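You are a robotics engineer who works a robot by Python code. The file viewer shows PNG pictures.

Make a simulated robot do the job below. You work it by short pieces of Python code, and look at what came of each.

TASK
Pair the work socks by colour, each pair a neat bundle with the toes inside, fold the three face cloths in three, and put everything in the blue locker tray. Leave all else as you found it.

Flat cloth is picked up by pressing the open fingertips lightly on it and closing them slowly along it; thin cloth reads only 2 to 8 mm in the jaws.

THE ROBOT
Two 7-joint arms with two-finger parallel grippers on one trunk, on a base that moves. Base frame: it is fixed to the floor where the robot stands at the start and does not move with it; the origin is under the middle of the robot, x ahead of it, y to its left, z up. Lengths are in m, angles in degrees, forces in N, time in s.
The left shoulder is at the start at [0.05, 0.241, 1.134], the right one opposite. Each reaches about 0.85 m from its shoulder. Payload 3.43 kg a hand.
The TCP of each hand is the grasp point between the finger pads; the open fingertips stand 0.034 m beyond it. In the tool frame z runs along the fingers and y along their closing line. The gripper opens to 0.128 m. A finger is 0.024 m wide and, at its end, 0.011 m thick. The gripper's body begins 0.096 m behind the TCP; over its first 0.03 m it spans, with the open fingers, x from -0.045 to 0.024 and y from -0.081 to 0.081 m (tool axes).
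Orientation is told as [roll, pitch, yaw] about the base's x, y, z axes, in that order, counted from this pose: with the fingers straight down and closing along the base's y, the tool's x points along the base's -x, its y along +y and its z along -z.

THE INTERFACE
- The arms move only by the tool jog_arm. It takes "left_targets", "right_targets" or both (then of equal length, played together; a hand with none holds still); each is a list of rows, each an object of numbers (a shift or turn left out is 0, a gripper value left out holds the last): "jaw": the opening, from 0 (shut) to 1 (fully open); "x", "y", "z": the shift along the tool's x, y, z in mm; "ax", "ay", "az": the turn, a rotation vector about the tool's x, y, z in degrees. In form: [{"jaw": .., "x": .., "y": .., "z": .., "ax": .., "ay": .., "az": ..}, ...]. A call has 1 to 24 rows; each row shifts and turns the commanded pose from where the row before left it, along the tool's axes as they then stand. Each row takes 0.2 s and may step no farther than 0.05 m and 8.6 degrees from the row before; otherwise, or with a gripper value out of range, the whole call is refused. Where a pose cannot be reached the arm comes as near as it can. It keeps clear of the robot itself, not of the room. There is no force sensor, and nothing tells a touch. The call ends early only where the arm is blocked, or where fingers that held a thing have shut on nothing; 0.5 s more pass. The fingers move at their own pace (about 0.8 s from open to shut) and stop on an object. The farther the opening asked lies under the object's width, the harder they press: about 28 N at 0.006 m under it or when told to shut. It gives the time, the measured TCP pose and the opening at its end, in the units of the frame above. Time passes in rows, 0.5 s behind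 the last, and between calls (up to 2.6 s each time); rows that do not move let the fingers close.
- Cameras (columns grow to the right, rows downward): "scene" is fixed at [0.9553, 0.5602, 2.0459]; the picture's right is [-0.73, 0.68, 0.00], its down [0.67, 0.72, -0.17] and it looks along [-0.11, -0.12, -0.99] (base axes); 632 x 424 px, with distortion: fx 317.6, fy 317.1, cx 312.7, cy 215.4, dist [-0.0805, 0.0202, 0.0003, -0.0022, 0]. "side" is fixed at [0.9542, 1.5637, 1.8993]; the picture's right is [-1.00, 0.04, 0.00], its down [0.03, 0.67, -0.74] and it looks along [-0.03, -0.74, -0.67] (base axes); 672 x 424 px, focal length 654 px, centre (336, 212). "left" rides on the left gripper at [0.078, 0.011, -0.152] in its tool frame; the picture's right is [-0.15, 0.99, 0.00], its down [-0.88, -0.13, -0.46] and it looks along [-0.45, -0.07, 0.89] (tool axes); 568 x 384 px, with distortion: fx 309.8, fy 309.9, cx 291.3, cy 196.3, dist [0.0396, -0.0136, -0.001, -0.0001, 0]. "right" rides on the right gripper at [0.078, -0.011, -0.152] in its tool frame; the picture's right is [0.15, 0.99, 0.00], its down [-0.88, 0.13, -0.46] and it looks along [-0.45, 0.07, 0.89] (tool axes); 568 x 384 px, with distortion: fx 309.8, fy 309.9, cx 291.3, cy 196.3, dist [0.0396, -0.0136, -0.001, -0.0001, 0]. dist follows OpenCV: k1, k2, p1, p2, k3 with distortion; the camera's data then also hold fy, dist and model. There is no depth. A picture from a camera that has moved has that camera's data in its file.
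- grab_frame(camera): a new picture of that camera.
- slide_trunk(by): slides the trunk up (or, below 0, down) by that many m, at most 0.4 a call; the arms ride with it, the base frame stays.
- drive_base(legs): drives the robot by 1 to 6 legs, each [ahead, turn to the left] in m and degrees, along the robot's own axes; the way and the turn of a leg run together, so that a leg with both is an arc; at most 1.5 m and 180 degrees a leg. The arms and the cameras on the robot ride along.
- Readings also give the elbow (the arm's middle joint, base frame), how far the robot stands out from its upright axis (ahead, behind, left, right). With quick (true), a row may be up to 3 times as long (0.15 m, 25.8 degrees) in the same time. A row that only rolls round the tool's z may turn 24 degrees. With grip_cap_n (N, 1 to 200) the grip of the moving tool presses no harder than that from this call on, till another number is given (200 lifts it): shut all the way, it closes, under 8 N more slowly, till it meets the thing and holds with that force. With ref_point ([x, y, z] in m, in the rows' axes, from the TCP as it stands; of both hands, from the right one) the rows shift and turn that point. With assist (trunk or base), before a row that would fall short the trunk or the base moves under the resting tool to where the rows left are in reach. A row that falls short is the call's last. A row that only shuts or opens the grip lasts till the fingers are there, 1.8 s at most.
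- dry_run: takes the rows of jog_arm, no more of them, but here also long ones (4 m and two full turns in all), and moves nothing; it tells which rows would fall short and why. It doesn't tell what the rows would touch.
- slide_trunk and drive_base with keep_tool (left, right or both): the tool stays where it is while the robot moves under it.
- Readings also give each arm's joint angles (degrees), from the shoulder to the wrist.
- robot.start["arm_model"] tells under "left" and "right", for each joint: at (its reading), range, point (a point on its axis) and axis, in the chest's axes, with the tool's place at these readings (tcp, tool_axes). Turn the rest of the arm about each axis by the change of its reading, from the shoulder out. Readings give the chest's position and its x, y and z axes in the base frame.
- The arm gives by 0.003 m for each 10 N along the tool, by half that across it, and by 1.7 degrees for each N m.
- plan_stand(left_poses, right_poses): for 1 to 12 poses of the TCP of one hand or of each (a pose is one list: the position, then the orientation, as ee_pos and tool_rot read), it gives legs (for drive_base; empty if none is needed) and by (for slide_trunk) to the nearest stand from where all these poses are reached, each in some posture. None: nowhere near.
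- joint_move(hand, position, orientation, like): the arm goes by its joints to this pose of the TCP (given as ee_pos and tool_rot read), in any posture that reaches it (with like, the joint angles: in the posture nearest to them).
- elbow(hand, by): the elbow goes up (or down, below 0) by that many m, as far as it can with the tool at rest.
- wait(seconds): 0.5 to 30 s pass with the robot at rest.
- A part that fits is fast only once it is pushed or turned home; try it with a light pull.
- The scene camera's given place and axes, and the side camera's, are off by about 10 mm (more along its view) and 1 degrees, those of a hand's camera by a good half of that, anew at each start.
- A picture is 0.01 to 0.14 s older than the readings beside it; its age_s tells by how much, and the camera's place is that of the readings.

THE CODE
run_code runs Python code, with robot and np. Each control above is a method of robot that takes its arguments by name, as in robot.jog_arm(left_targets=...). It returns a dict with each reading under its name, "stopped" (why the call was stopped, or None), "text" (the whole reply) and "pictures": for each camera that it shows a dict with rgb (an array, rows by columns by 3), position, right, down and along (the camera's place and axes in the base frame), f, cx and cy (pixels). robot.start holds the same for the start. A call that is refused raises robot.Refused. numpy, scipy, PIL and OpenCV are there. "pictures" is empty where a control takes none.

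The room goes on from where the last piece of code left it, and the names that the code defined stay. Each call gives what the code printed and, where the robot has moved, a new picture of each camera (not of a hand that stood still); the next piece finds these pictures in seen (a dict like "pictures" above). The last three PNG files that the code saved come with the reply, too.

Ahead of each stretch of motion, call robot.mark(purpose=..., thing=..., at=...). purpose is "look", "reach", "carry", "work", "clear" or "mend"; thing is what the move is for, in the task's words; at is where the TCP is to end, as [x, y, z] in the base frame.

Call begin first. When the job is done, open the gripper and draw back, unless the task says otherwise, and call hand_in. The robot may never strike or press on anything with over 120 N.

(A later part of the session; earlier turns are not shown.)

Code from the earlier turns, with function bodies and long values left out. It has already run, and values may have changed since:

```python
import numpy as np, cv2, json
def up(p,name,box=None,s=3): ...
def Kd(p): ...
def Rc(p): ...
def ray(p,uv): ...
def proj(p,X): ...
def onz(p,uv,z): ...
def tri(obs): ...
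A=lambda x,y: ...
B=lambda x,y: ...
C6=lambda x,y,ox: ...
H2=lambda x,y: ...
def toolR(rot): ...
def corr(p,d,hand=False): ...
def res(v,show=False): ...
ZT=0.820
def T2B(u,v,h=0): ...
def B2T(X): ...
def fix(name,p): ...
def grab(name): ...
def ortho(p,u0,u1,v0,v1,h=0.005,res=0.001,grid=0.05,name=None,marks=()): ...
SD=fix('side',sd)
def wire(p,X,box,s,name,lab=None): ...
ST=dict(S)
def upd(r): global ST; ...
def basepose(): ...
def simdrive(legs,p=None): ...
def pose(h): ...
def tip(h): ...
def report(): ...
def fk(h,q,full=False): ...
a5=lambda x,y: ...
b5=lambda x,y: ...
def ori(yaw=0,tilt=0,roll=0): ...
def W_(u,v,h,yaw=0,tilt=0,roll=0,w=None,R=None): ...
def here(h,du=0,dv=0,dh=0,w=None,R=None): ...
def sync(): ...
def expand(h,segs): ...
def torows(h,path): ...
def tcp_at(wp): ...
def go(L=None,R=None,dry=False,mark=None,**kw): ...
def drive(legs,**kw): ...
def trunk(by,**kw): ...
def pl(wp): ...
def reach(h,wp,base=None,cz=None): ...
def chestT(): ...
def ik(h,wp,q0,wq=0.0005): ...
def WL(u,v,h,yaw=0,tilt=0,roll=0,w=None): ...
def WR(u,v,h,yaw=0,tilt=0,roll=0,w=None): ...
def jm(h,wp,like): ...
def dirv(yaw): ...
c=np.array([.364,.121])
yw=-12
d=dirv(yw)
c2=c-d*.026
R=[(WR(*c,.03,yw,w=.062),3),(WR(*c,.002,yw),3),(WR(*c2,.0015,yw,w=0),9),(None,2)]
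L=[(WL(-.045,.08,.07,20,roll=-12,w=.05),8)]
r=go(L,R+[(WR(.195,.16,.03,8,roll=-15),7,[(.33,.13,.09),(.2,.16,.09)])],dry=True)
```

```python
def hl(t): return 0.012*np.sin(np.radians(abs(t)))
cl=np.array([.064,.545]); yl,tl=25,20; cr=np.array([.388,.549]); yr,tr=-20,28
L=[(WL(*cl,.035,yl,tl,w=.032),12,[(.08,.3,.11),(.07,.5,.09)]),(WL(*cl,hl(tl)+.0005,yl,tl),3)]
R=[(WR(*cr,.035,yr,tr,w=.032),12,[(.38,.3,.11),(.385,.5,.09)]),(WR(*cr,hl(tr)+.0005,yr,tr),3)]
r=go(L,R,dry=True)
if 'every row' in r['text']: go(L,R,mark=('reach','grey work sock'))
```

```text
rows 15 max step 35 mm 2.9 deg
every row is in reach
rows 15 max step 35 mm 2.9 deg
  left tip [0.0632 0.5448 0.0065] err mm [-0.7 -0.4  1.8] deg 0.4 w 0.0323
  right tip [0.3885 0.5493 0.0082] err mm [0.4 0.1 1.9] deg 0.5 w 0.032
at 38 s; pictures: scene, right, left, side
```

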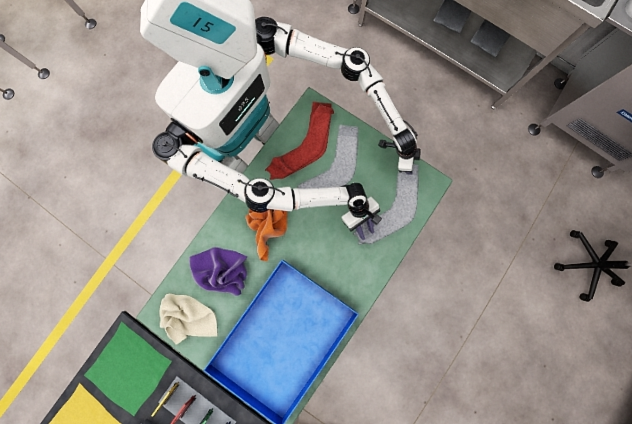

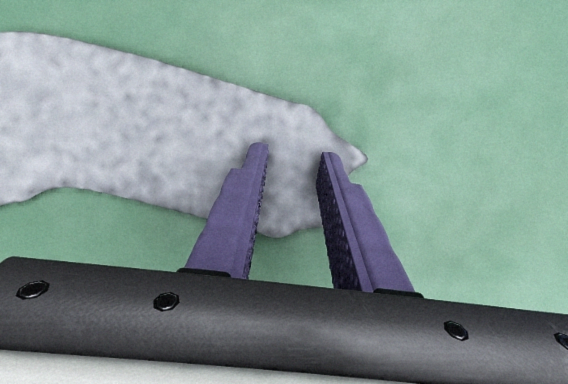

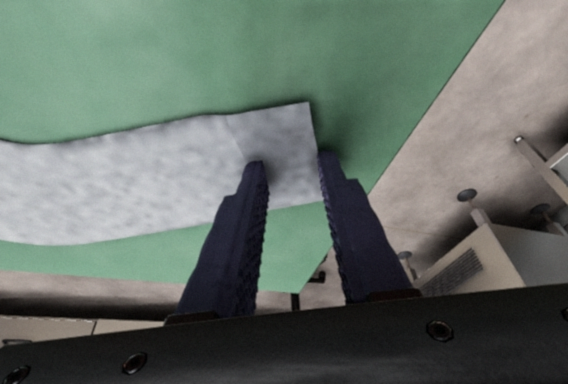

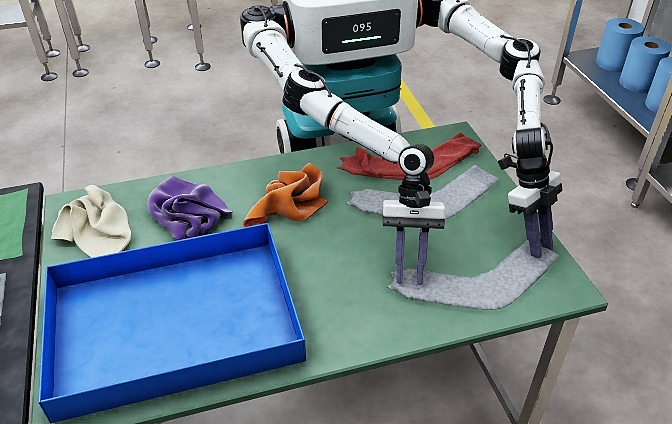

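```python
cl2=cl+dirv(yl)*.013; cr2=cr-dirv(yr)*.013
go([(WL(*cl2,hl(tl)+.001,yl,tl,w=0),7),(None,2)],[(WR(*cr2,hl(tr)+.001,yr,tr,w=0),7),(None,2)],mark=('reach','grey work sock'))
off=np.array([.0065,-.289])
if min(ST['left_grip_width'],ST['right_grip_width'])>.002:
    L=[(WL(*(cl2+[0,-.08]),.075,yl,tl),5,[(*(cl2+[0,-.01]),.06)]),(WL(*(cl2+off+[0,.07]),.08,yl,tl),6)]
    R=[(WR(*(cr2+[0,-.08]),.075,yr,tr),5,[(*(cr2+[0,-.01]),.06)]),(WR(*(cr2+off+[0,.07]),.08,yr,tr),6)]
    r=go(L+[(WL(*(cl2+off),.015,yl,tl),4)],R+[(WR(*(cr2+off),.015,yr,tr),4)],dry=True)
    if 'every row' in r['text']: go(L,R,mark=('carry','grey work sock'))
up(grab('side'),'a.png',(320,130,560,290),6)
```

```text
rows 9 max step 2 mm 0.0 deg
  left tip [0.0751 0.5507 0.0067] err mm [-0.6 -0.   1.5] deg 0.4 w 0.0042
  right tip [0.377  0.5534 0.0082] err mm [ 1.1 -0.1  1.5] deg 0.4 w 0.0035
rows 15 max step 24 mm 0.0 deg
every row is in reach
rows 11 max step 23 mm 0.0 deg
  left tip [0.0819 0.331  0.0792] err mm [-0.3 -0.4 -0.8] deg 0.2 w 0.0042
  right tip [0.3815 0.3331 0.0799] err mm [-0.9 -1.3 -0.1] deg 0.4 w 0.0035
at 43 s; pictures: scene, right, left, side, a.png
```

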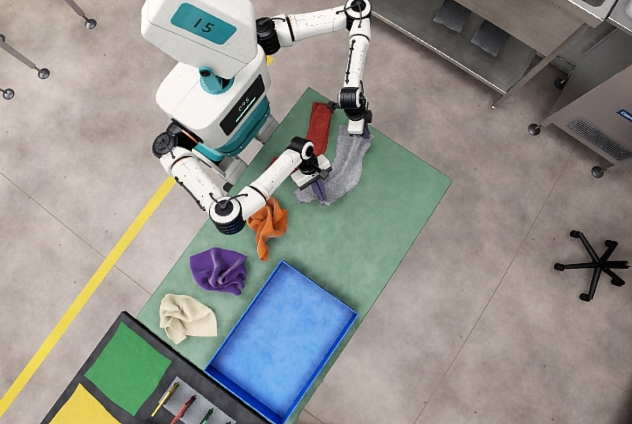

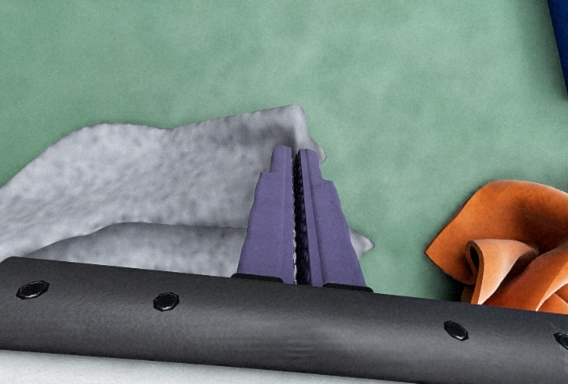

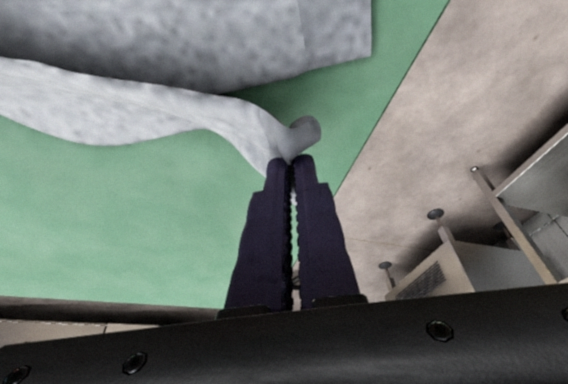

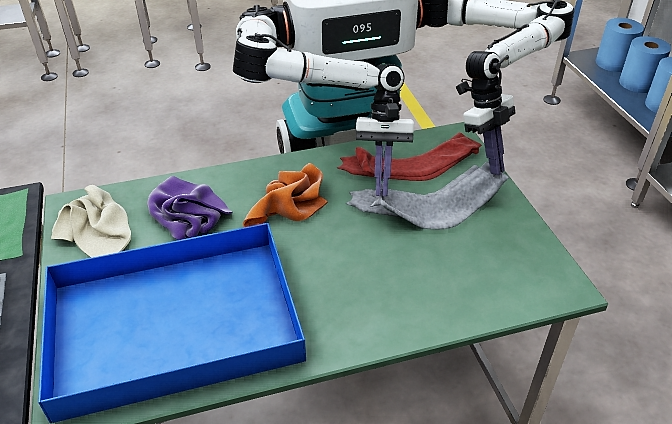

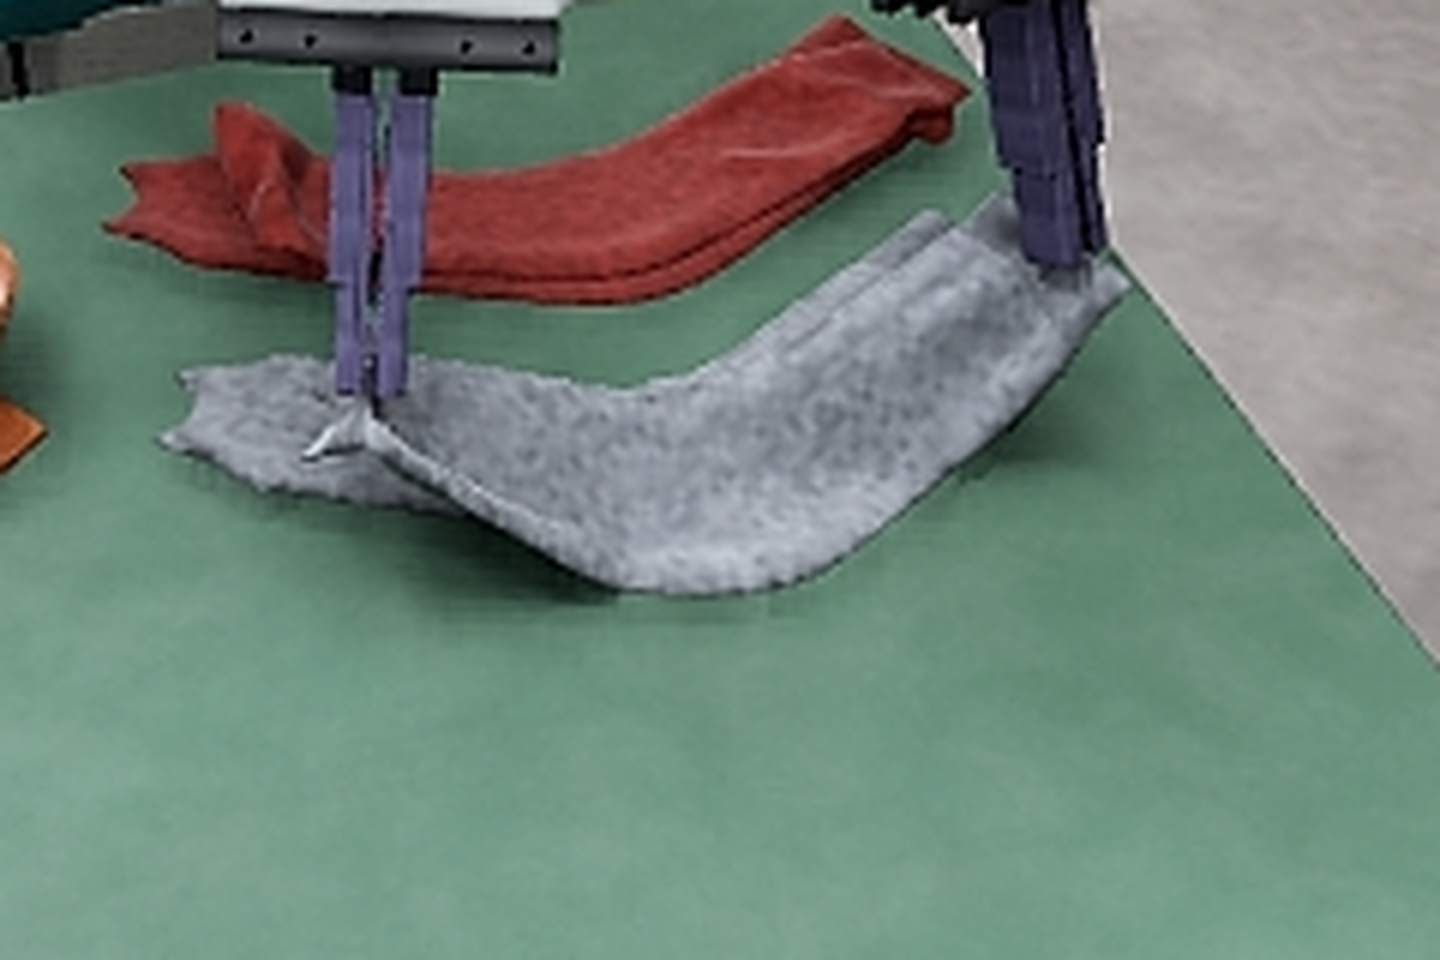

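```python
print(B2T(onz(SD,[(320+700/6-.5,130+595/6-.5)],ZT+.005)))
L=[(WL(*(cl2+off+[0,.038]),.078,yl,tl),3),(WL(*(cl2+off),.013,yl,tl),6,[(*(cl2+off+[0,.0]),.06)])]
R=[(WR(*(cr2+off+[0,.038]),.078,yr,tr),3),(WR(*(cr2+off),.015,yr,tr),6,[(*(cr2+off+[0,.0]),.06)])]
go(L,R,mark=('carry','grey work sock'))
up(grab('side'),'a.png',(320,130,560,290),6)
```

```text
[[0.2624 0.4044 0.005 ]]
rows 9 max step 13 mm 0.0 deg
  left tip [0.0818 0.2609 0.013 ] err mm [-0.4 -0.6 -0. ] deg 0.2 w 0.0042
  right tip [0.381  0.2637 0.0146] err mm [-1.5 -0.7 -0.4] deg 0.4 w 0.0035
at 45 s; pictures: scene, right, left, side, a.png
```

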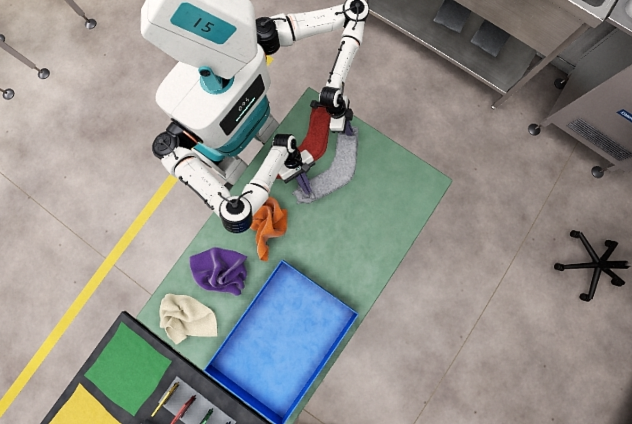

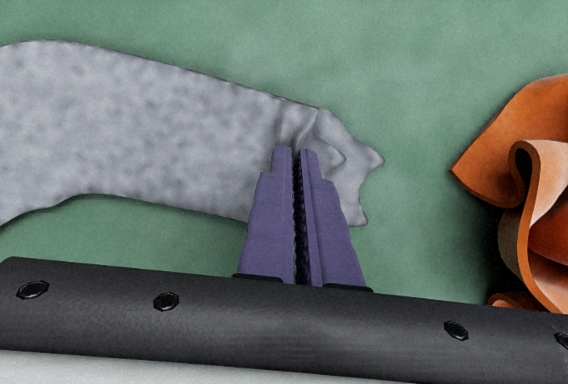

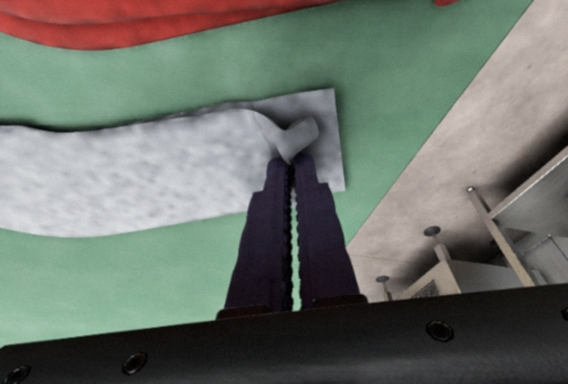

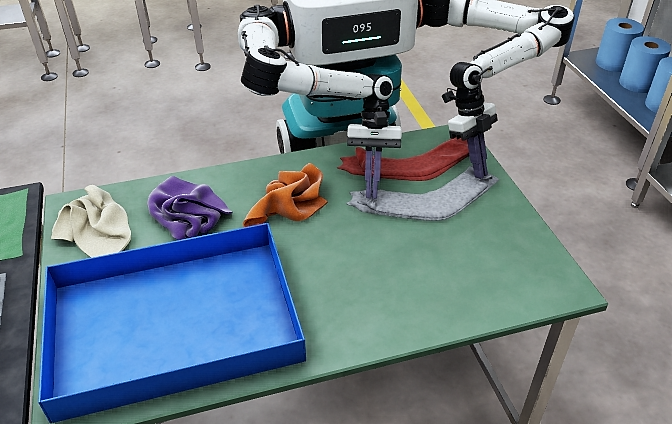

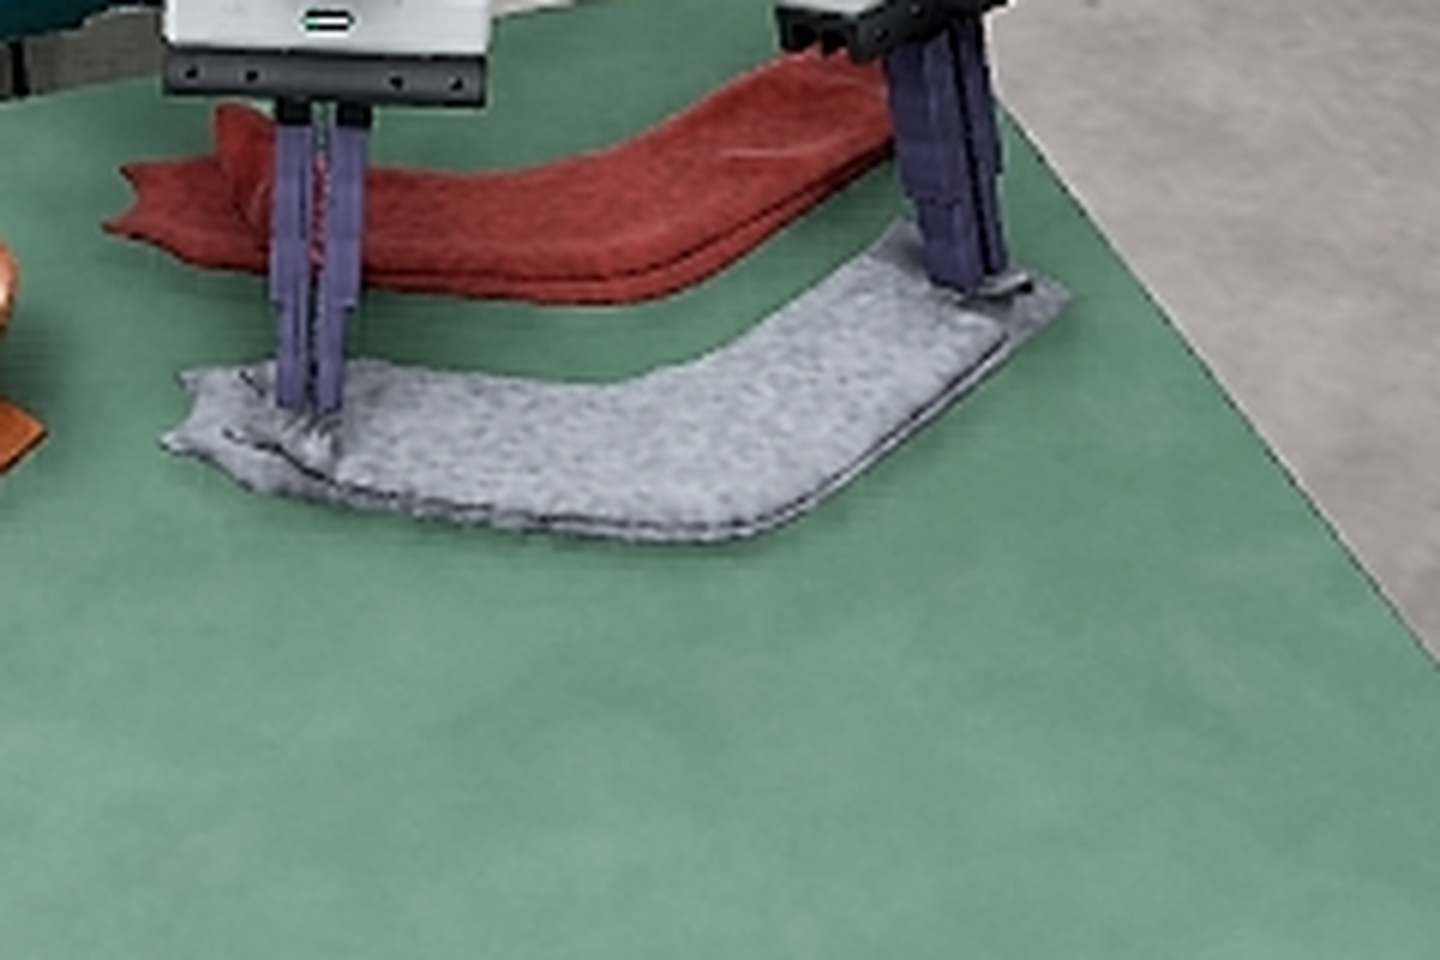

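```python
a=cl2+off-dirv(yl)*.018; b=cr2+off+dirv(yr)*.018
L=[(WL(*(cl2+off),.011,yl,tl),1),(WL(*a,.011,yl,tl,w=.042),6),(None,1),(WL(a[0]-.012,a[1]-.008,.05,27,5),4)]
R=[(WR(*(cr2+off),.0125,yr,tr),1),(WR(*b,.0125,yr,tr,w=.042),6),(None,1),(WR(b[0]+.006,b[1]-.008,.05,-24,5),4)]
go(L,R,mark=('clear','grey work sock'))
def views(u0,u1,v0,v1,h=.01,res=.0005,cams=('side','right','left'),grid=.02):
    global LAST
    LAST={c:grab(c) for c in cams}
    for c,n in zip(cams,('a.png','b.png','c.png')): ortho(LAST[c],u0,u1,v0,v1,h=h,res=res,grid=grid,name=n)
views(-.02,.48,.03,.42,res=.0004)
```

```text
rows 12 max step 11 mm 5.8 deg
  left tip [0.0533 0.2458 0.0492] err mm [-0.6  0.1 -0.8] deg 0.3 w 0.0419
  right tip [0.4032 0.2493 0.0509] err mm [-1.9 -1.1  0.9] deg 0.3 w 0.0422
at 48 s; pictures: scene, right, left, side, a.png, b.png, c.png
```

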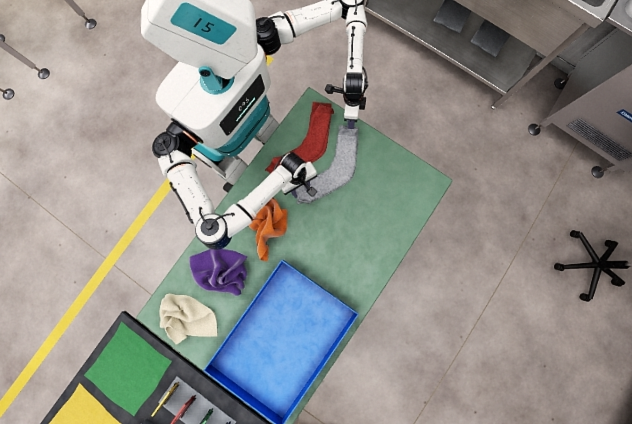

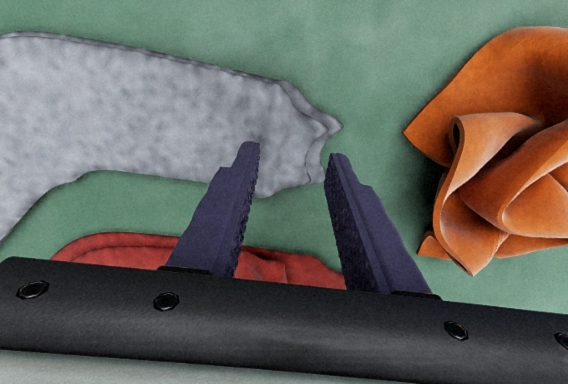

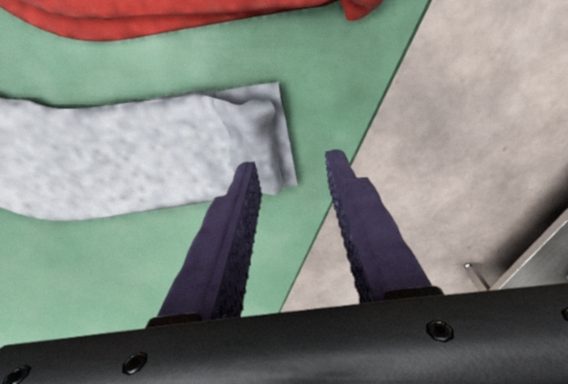

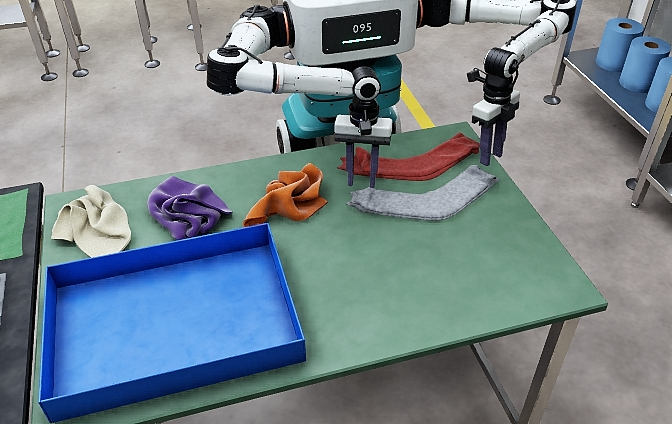

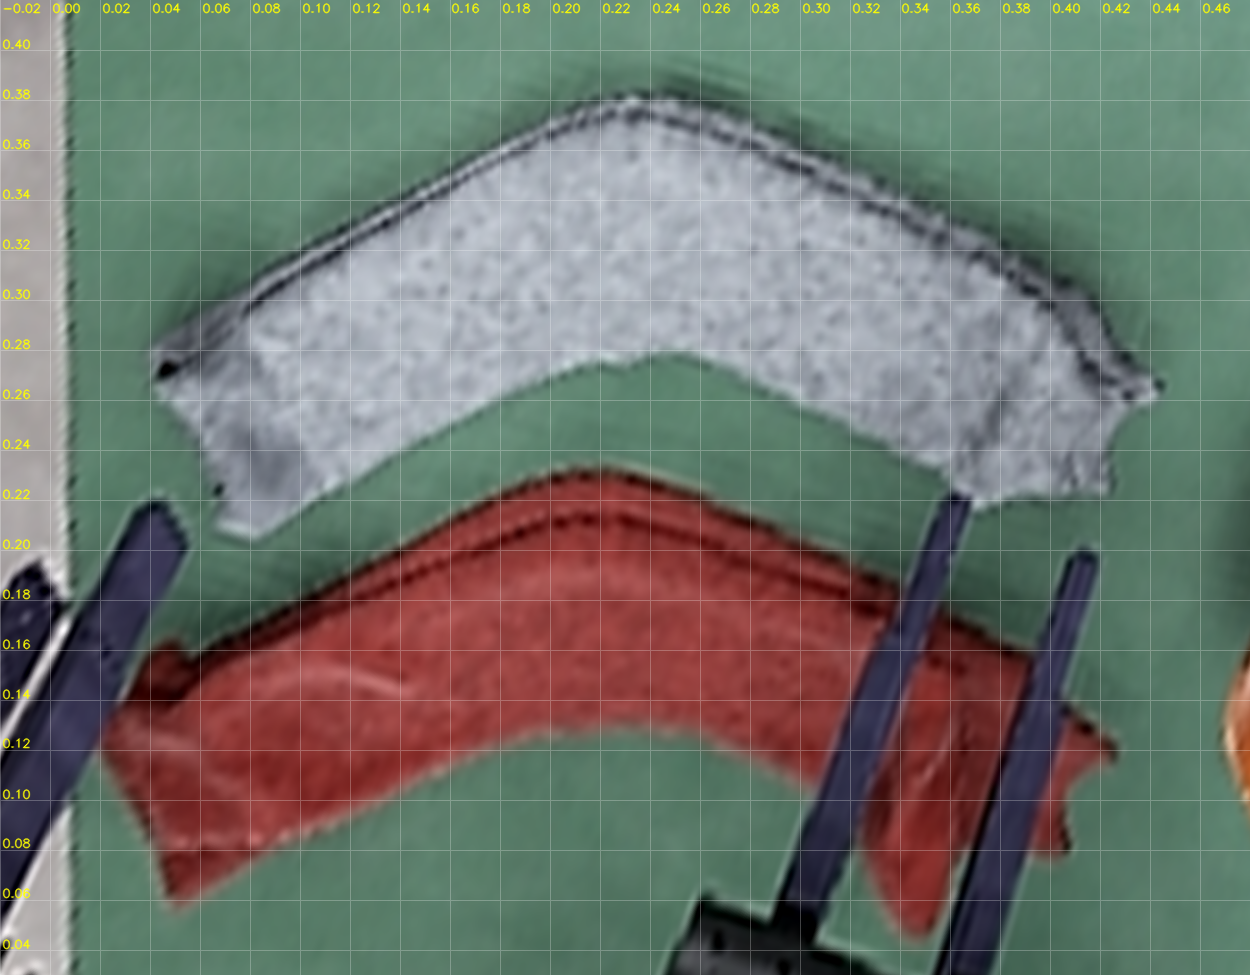

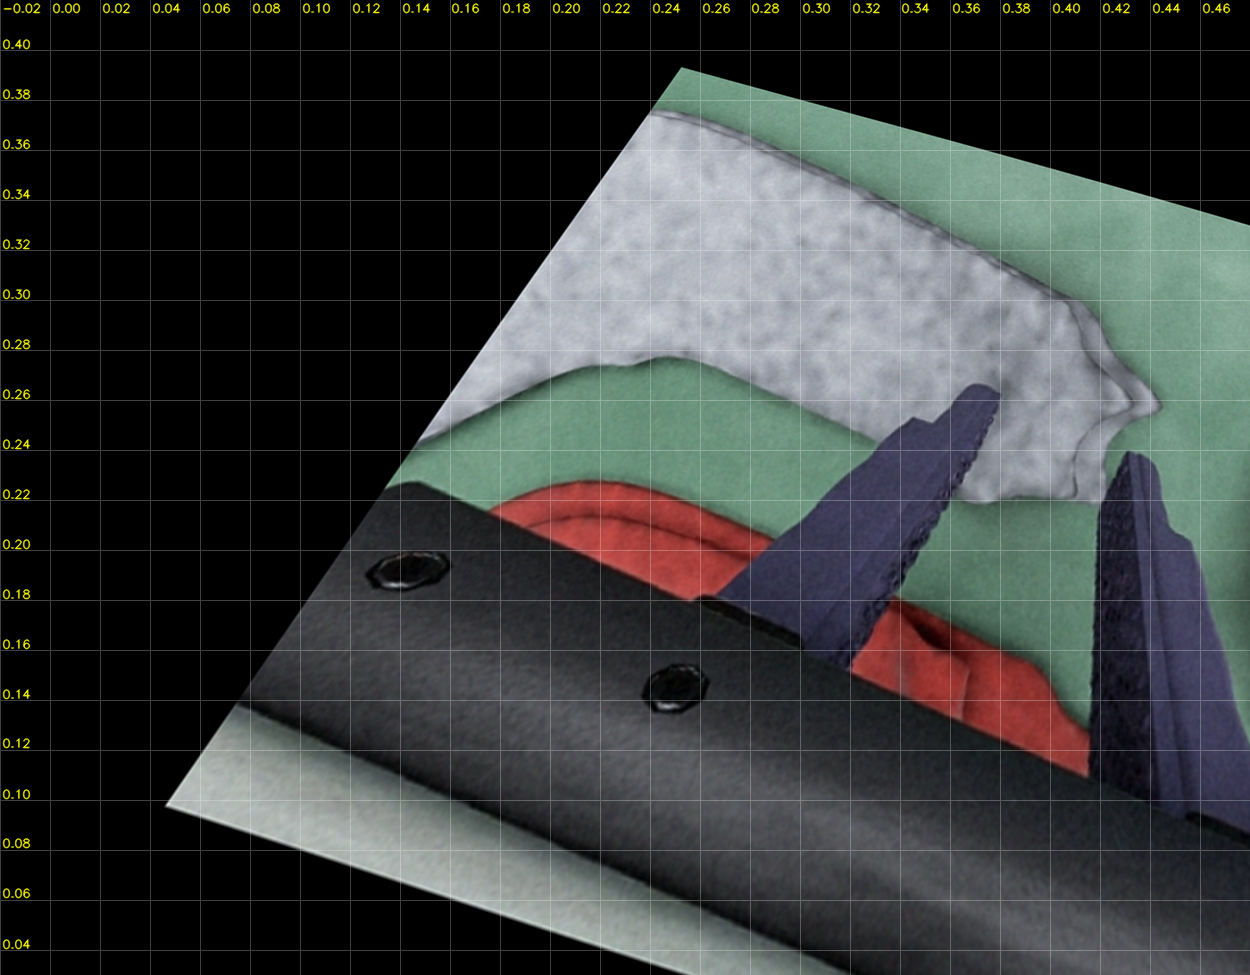

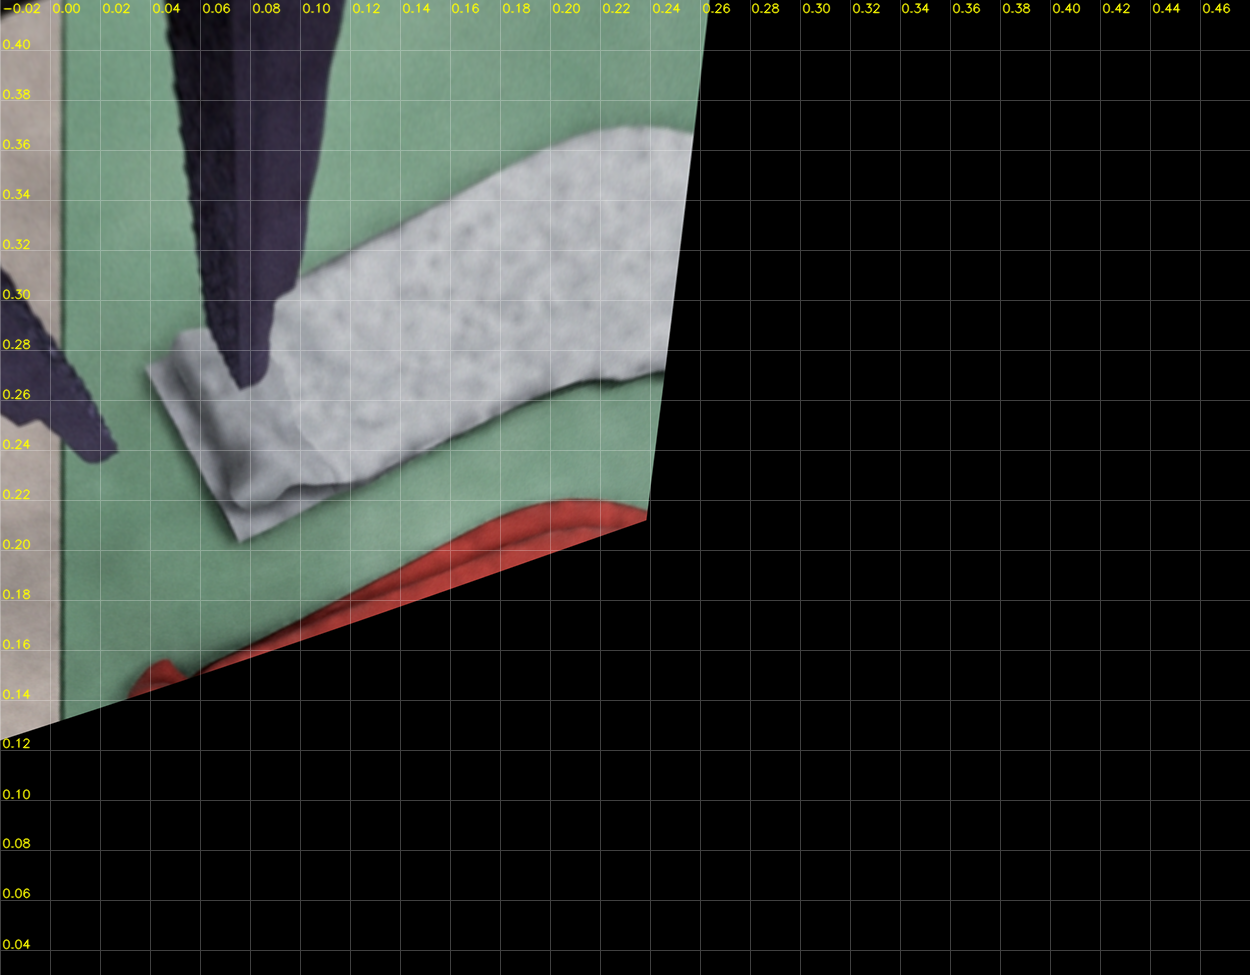

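```python
c=np.array([.4075,.2495]); yw=-27; d=dirv(yw); c2=c-d*.018
R=[(WR(*c,.018,yw,w=.048),3),(WR(*c,.001,yw,roll=2),2),(WR(*c2,.001,yw,w=0),8),(None,2)]
L=[(WL(-.015,.21,.05,27,roll=-10,w=.045),6)]
F=[(WR(.212,.308,.028,0,roll=-15),10,[(.385,.263,.095),(.235,.305,.10)])]
r=go(L,R+F,dry=True)
if 'every row' in r['text']: go(L,R,mark=('reach','grey work socks, toes'))
up(grab('side'),'a.png',(320,130,560,290),6)
```

```text
rows 25 max step 25 mm 3.1 deg
right hand would fall short: row 13 (row 13: the arm would meet the robot's body; short by 0.048 m and 6.0 degrees; no clear posture reaches the last pose from here; it does with the tool turned by [-3.0, 15.0, 0.0] degrees about the base axes; with assist the robot looks for a place from which the rows are in reach)
at 48 s; pictures: scene, side, a.png
```

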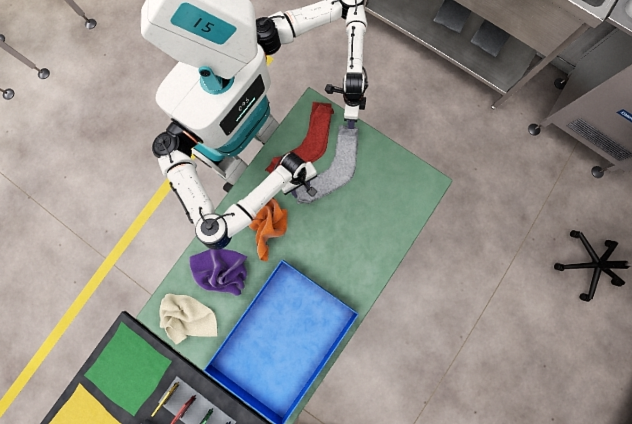

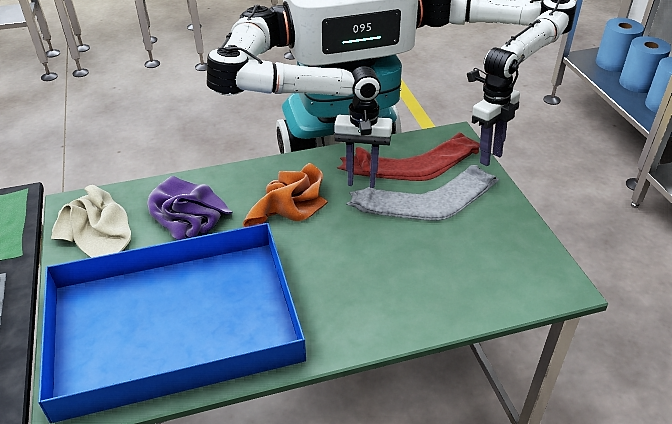

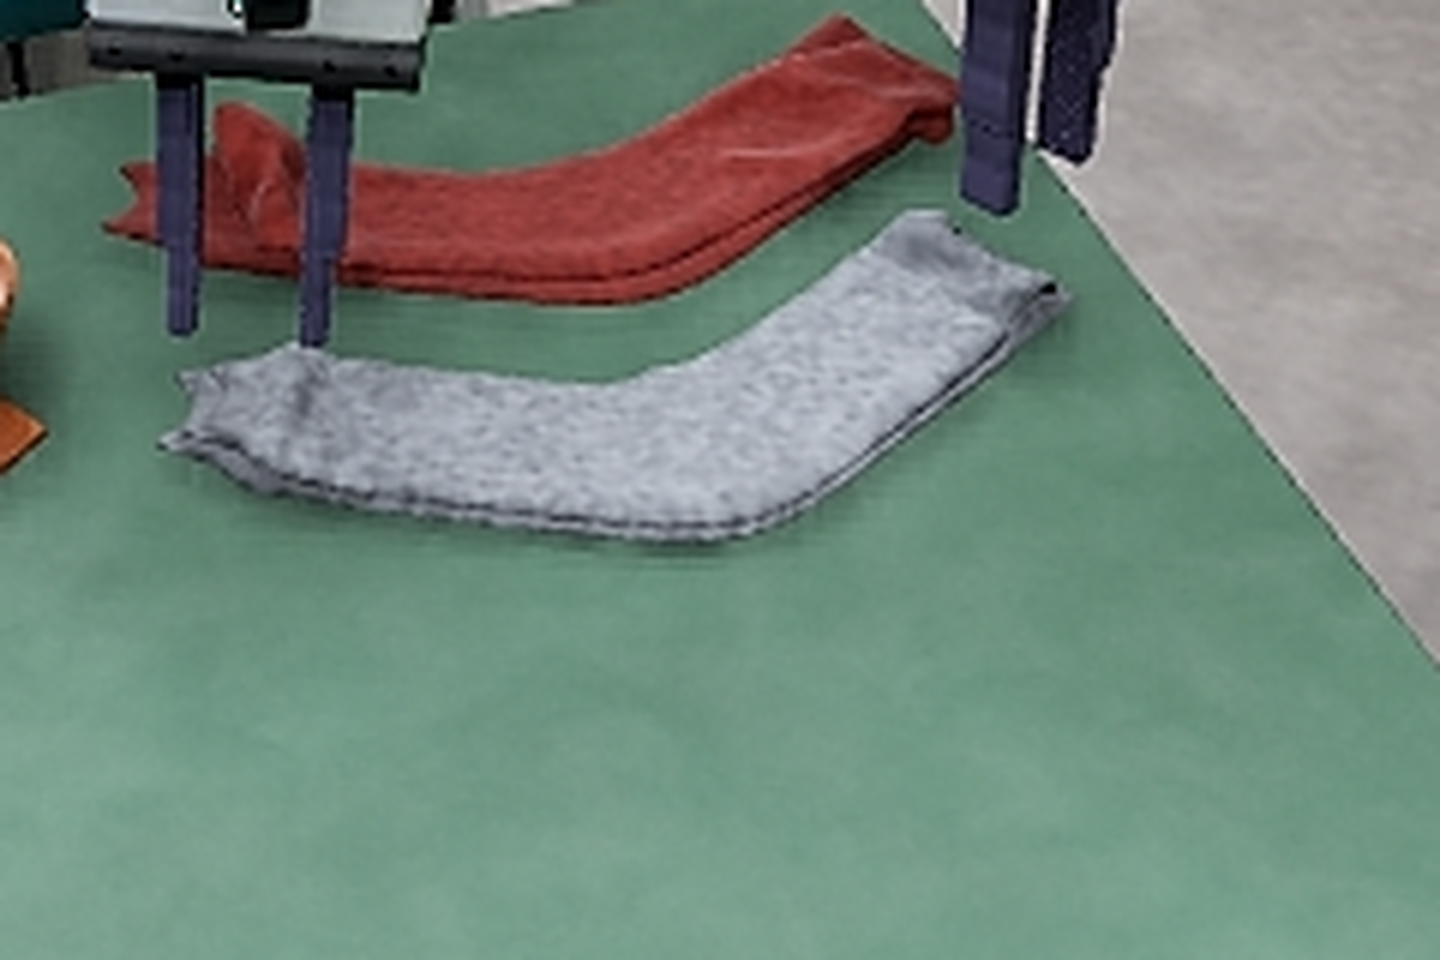

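```python
F=[(WR(.215,.308,.028,0),8,[(.385,.263,.095),(.235,.305,.10)]),(WR(.17,.305,.035,0),1)]
r=go(L,R+F,dry=True)
if 'every row' in r['text']: go(L,R,mark=('reach','grey work socks, toes'))
up(grab('side'),'a.png',(320,130,560,290),6)
```

```text
rows 24 max step 46 mm 3.4 deg
right hand would fall short: row 24 (row 24: the arm would meet the robot's body; short by 0.013 m and 0.0 degrees; no clear posture reaches the last pose from here; it does with the base 0.1 m ahead and 0.0 to the left; it does with the tool turned by [-3.0, 15.0, 0.0] degrees about the base axes; with assist the robot looks for a place from which the rows are in reach)
at 48 s; pictures: scene, side, a.png
```

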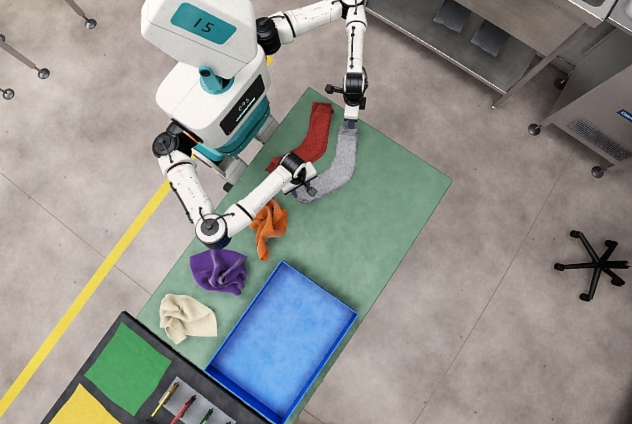

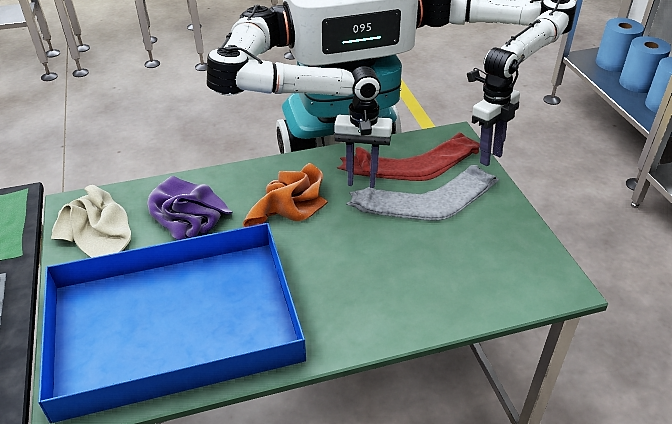

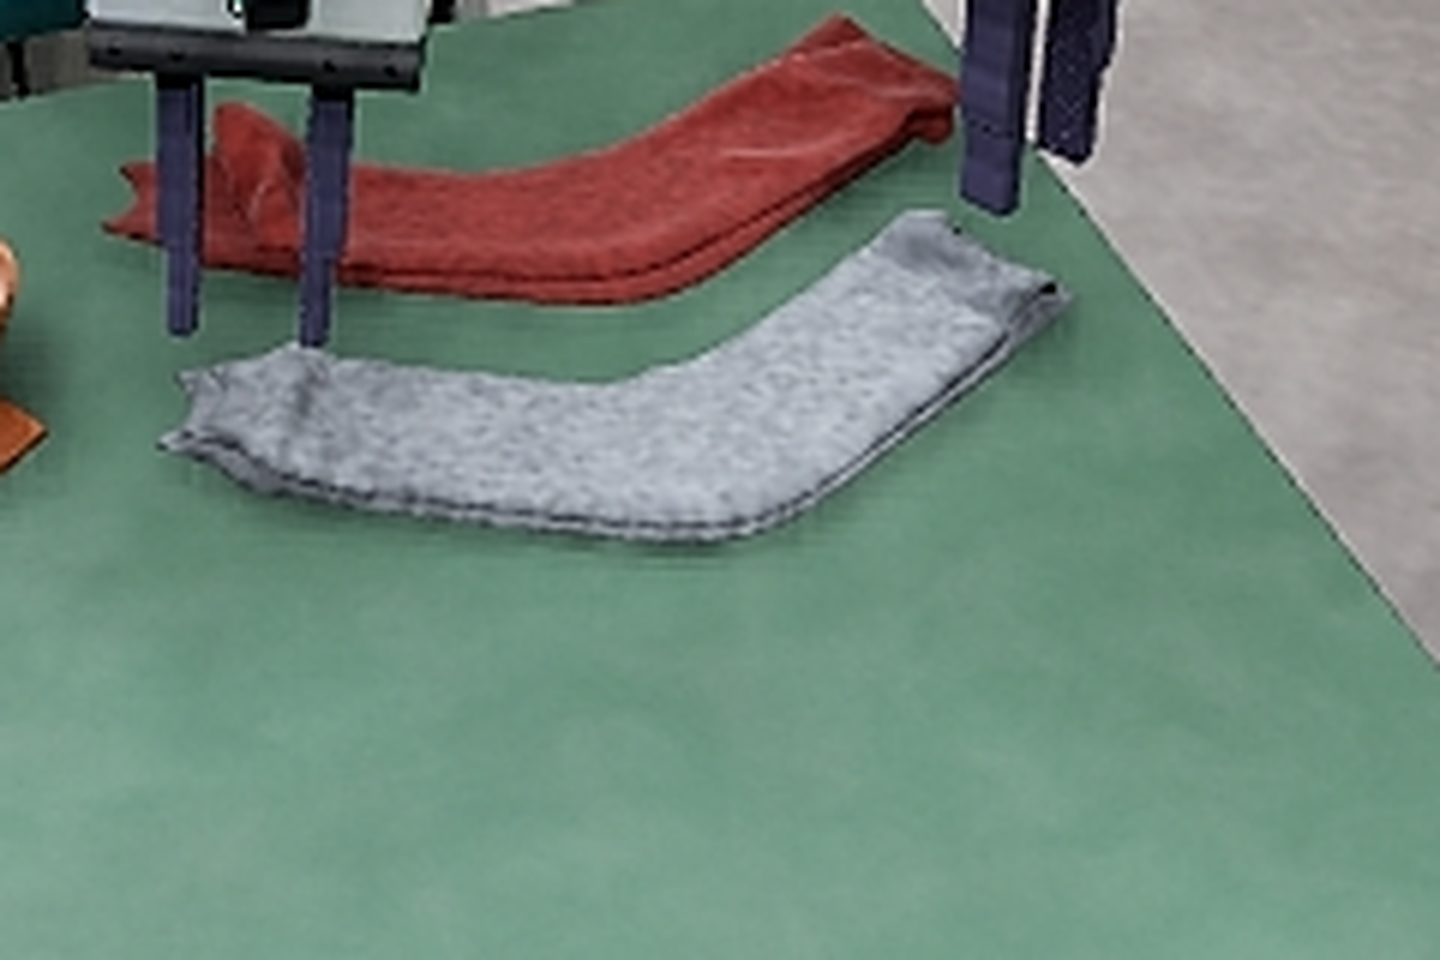

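```python
F=[(WR(.215,.308,.028,0,10),8,[(.385,.263,.095),(.235,.305,.10)]),(WR(.17,.305,.035,0,10,roll=5),1)]
r=go(L,R+F,dry=True)
if 'every row' in r['text']:
    go(L,R,mark=('reach','grey work socks, toes'))
    up(grab('side'),'a.png',(320,130,560,290),6)
```

```text
rows 24 max step 43 mm 5.0 deg
every row is in reach
rows 15 max step 14 mm 1.9 deg
  left tip [-0.0156  0.2094  0.0495] err mm [-0.6 -0.8 -0.5] deg 0.2 w 0.0448
  right tip [0.3903 0.257  0.0042] err mm [-1.3 -0.7  3.2] deg 0.4 w 0.0048
at 52 s; pictures: scene, right, left, side, a.png
```

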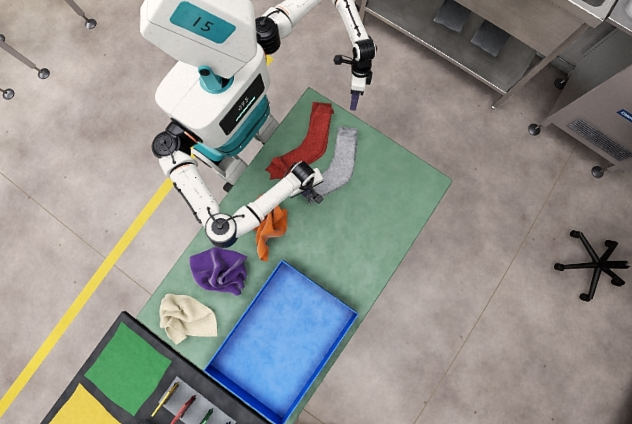

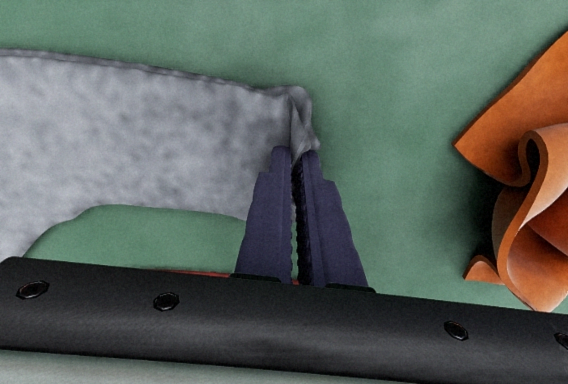

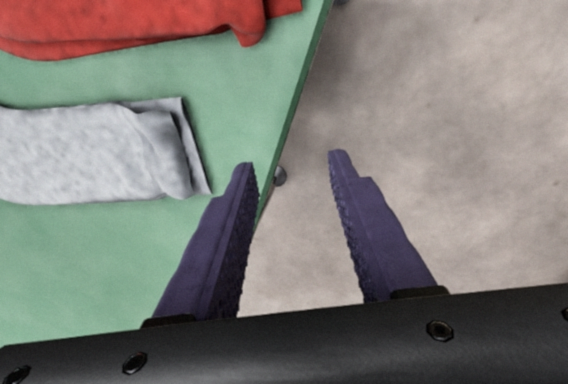

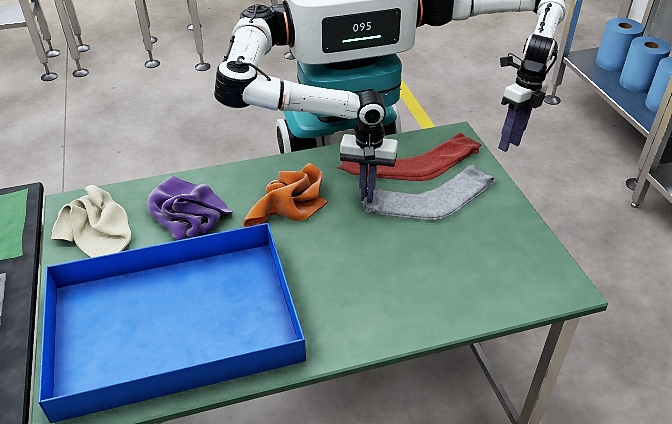

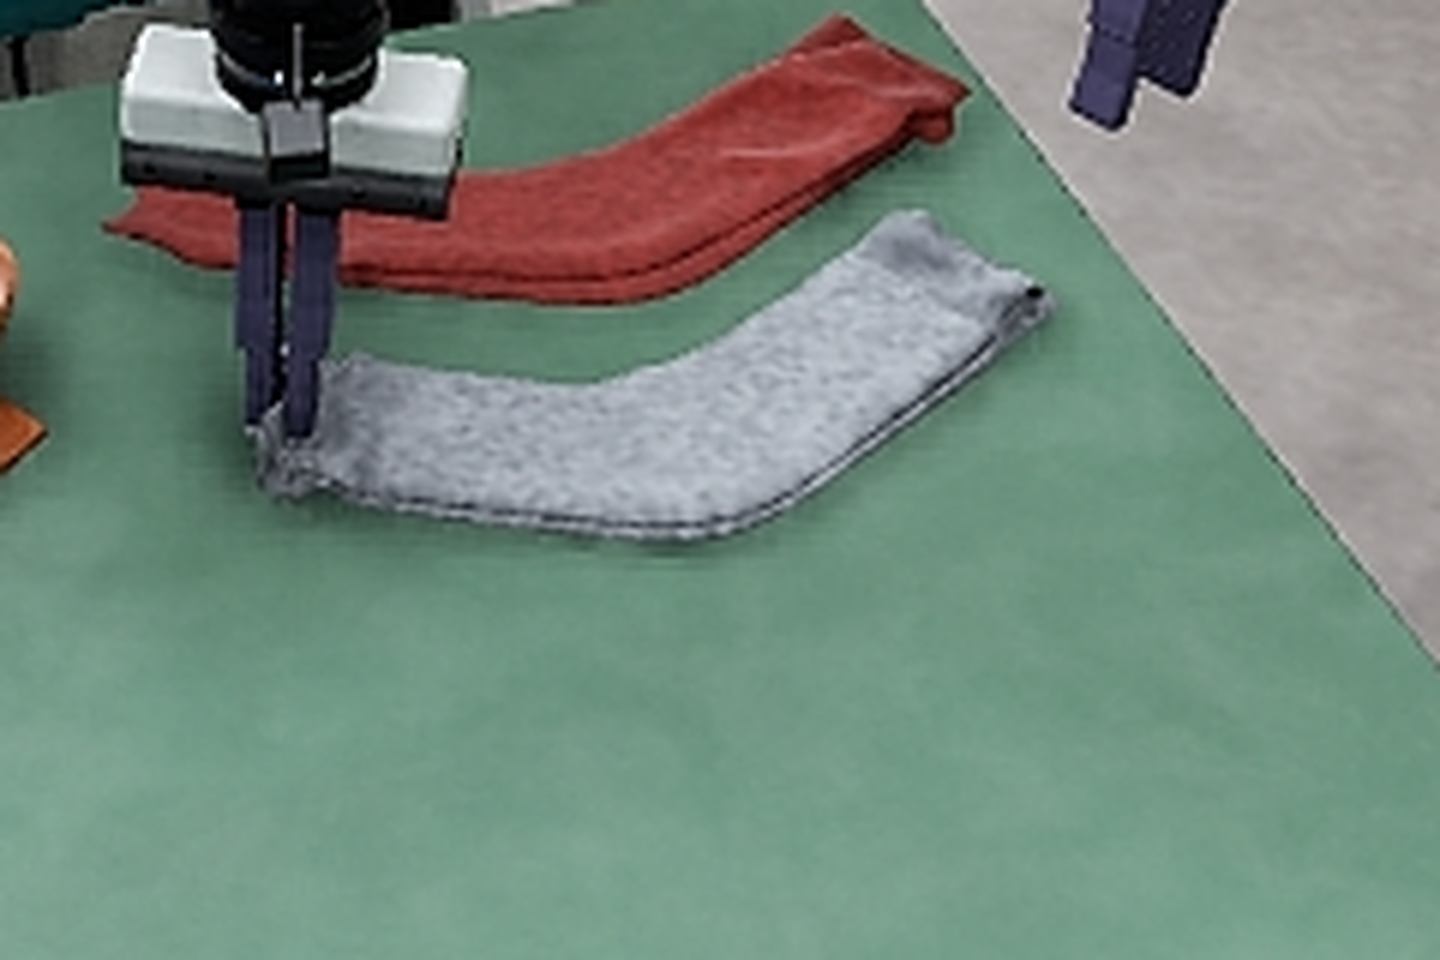

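```python
go(None,[(WR(.22,.308,.026,0,10),11,[(.385,.263,.095),(.24,.305,.10)])],mark=('work','grey work socks, toes folded in'))
up(grab('side'),'a.png',(320,130,560,290),6)
```

```text
rows 11 max step 22 mm 2.6 deg
  right tip [0.2194 0.308  0.0257] err mm [-0.7  0.1 -0.3] deg 0.4 w 0.0048
at 56 s; pictures: scene, right, side, a.png
```

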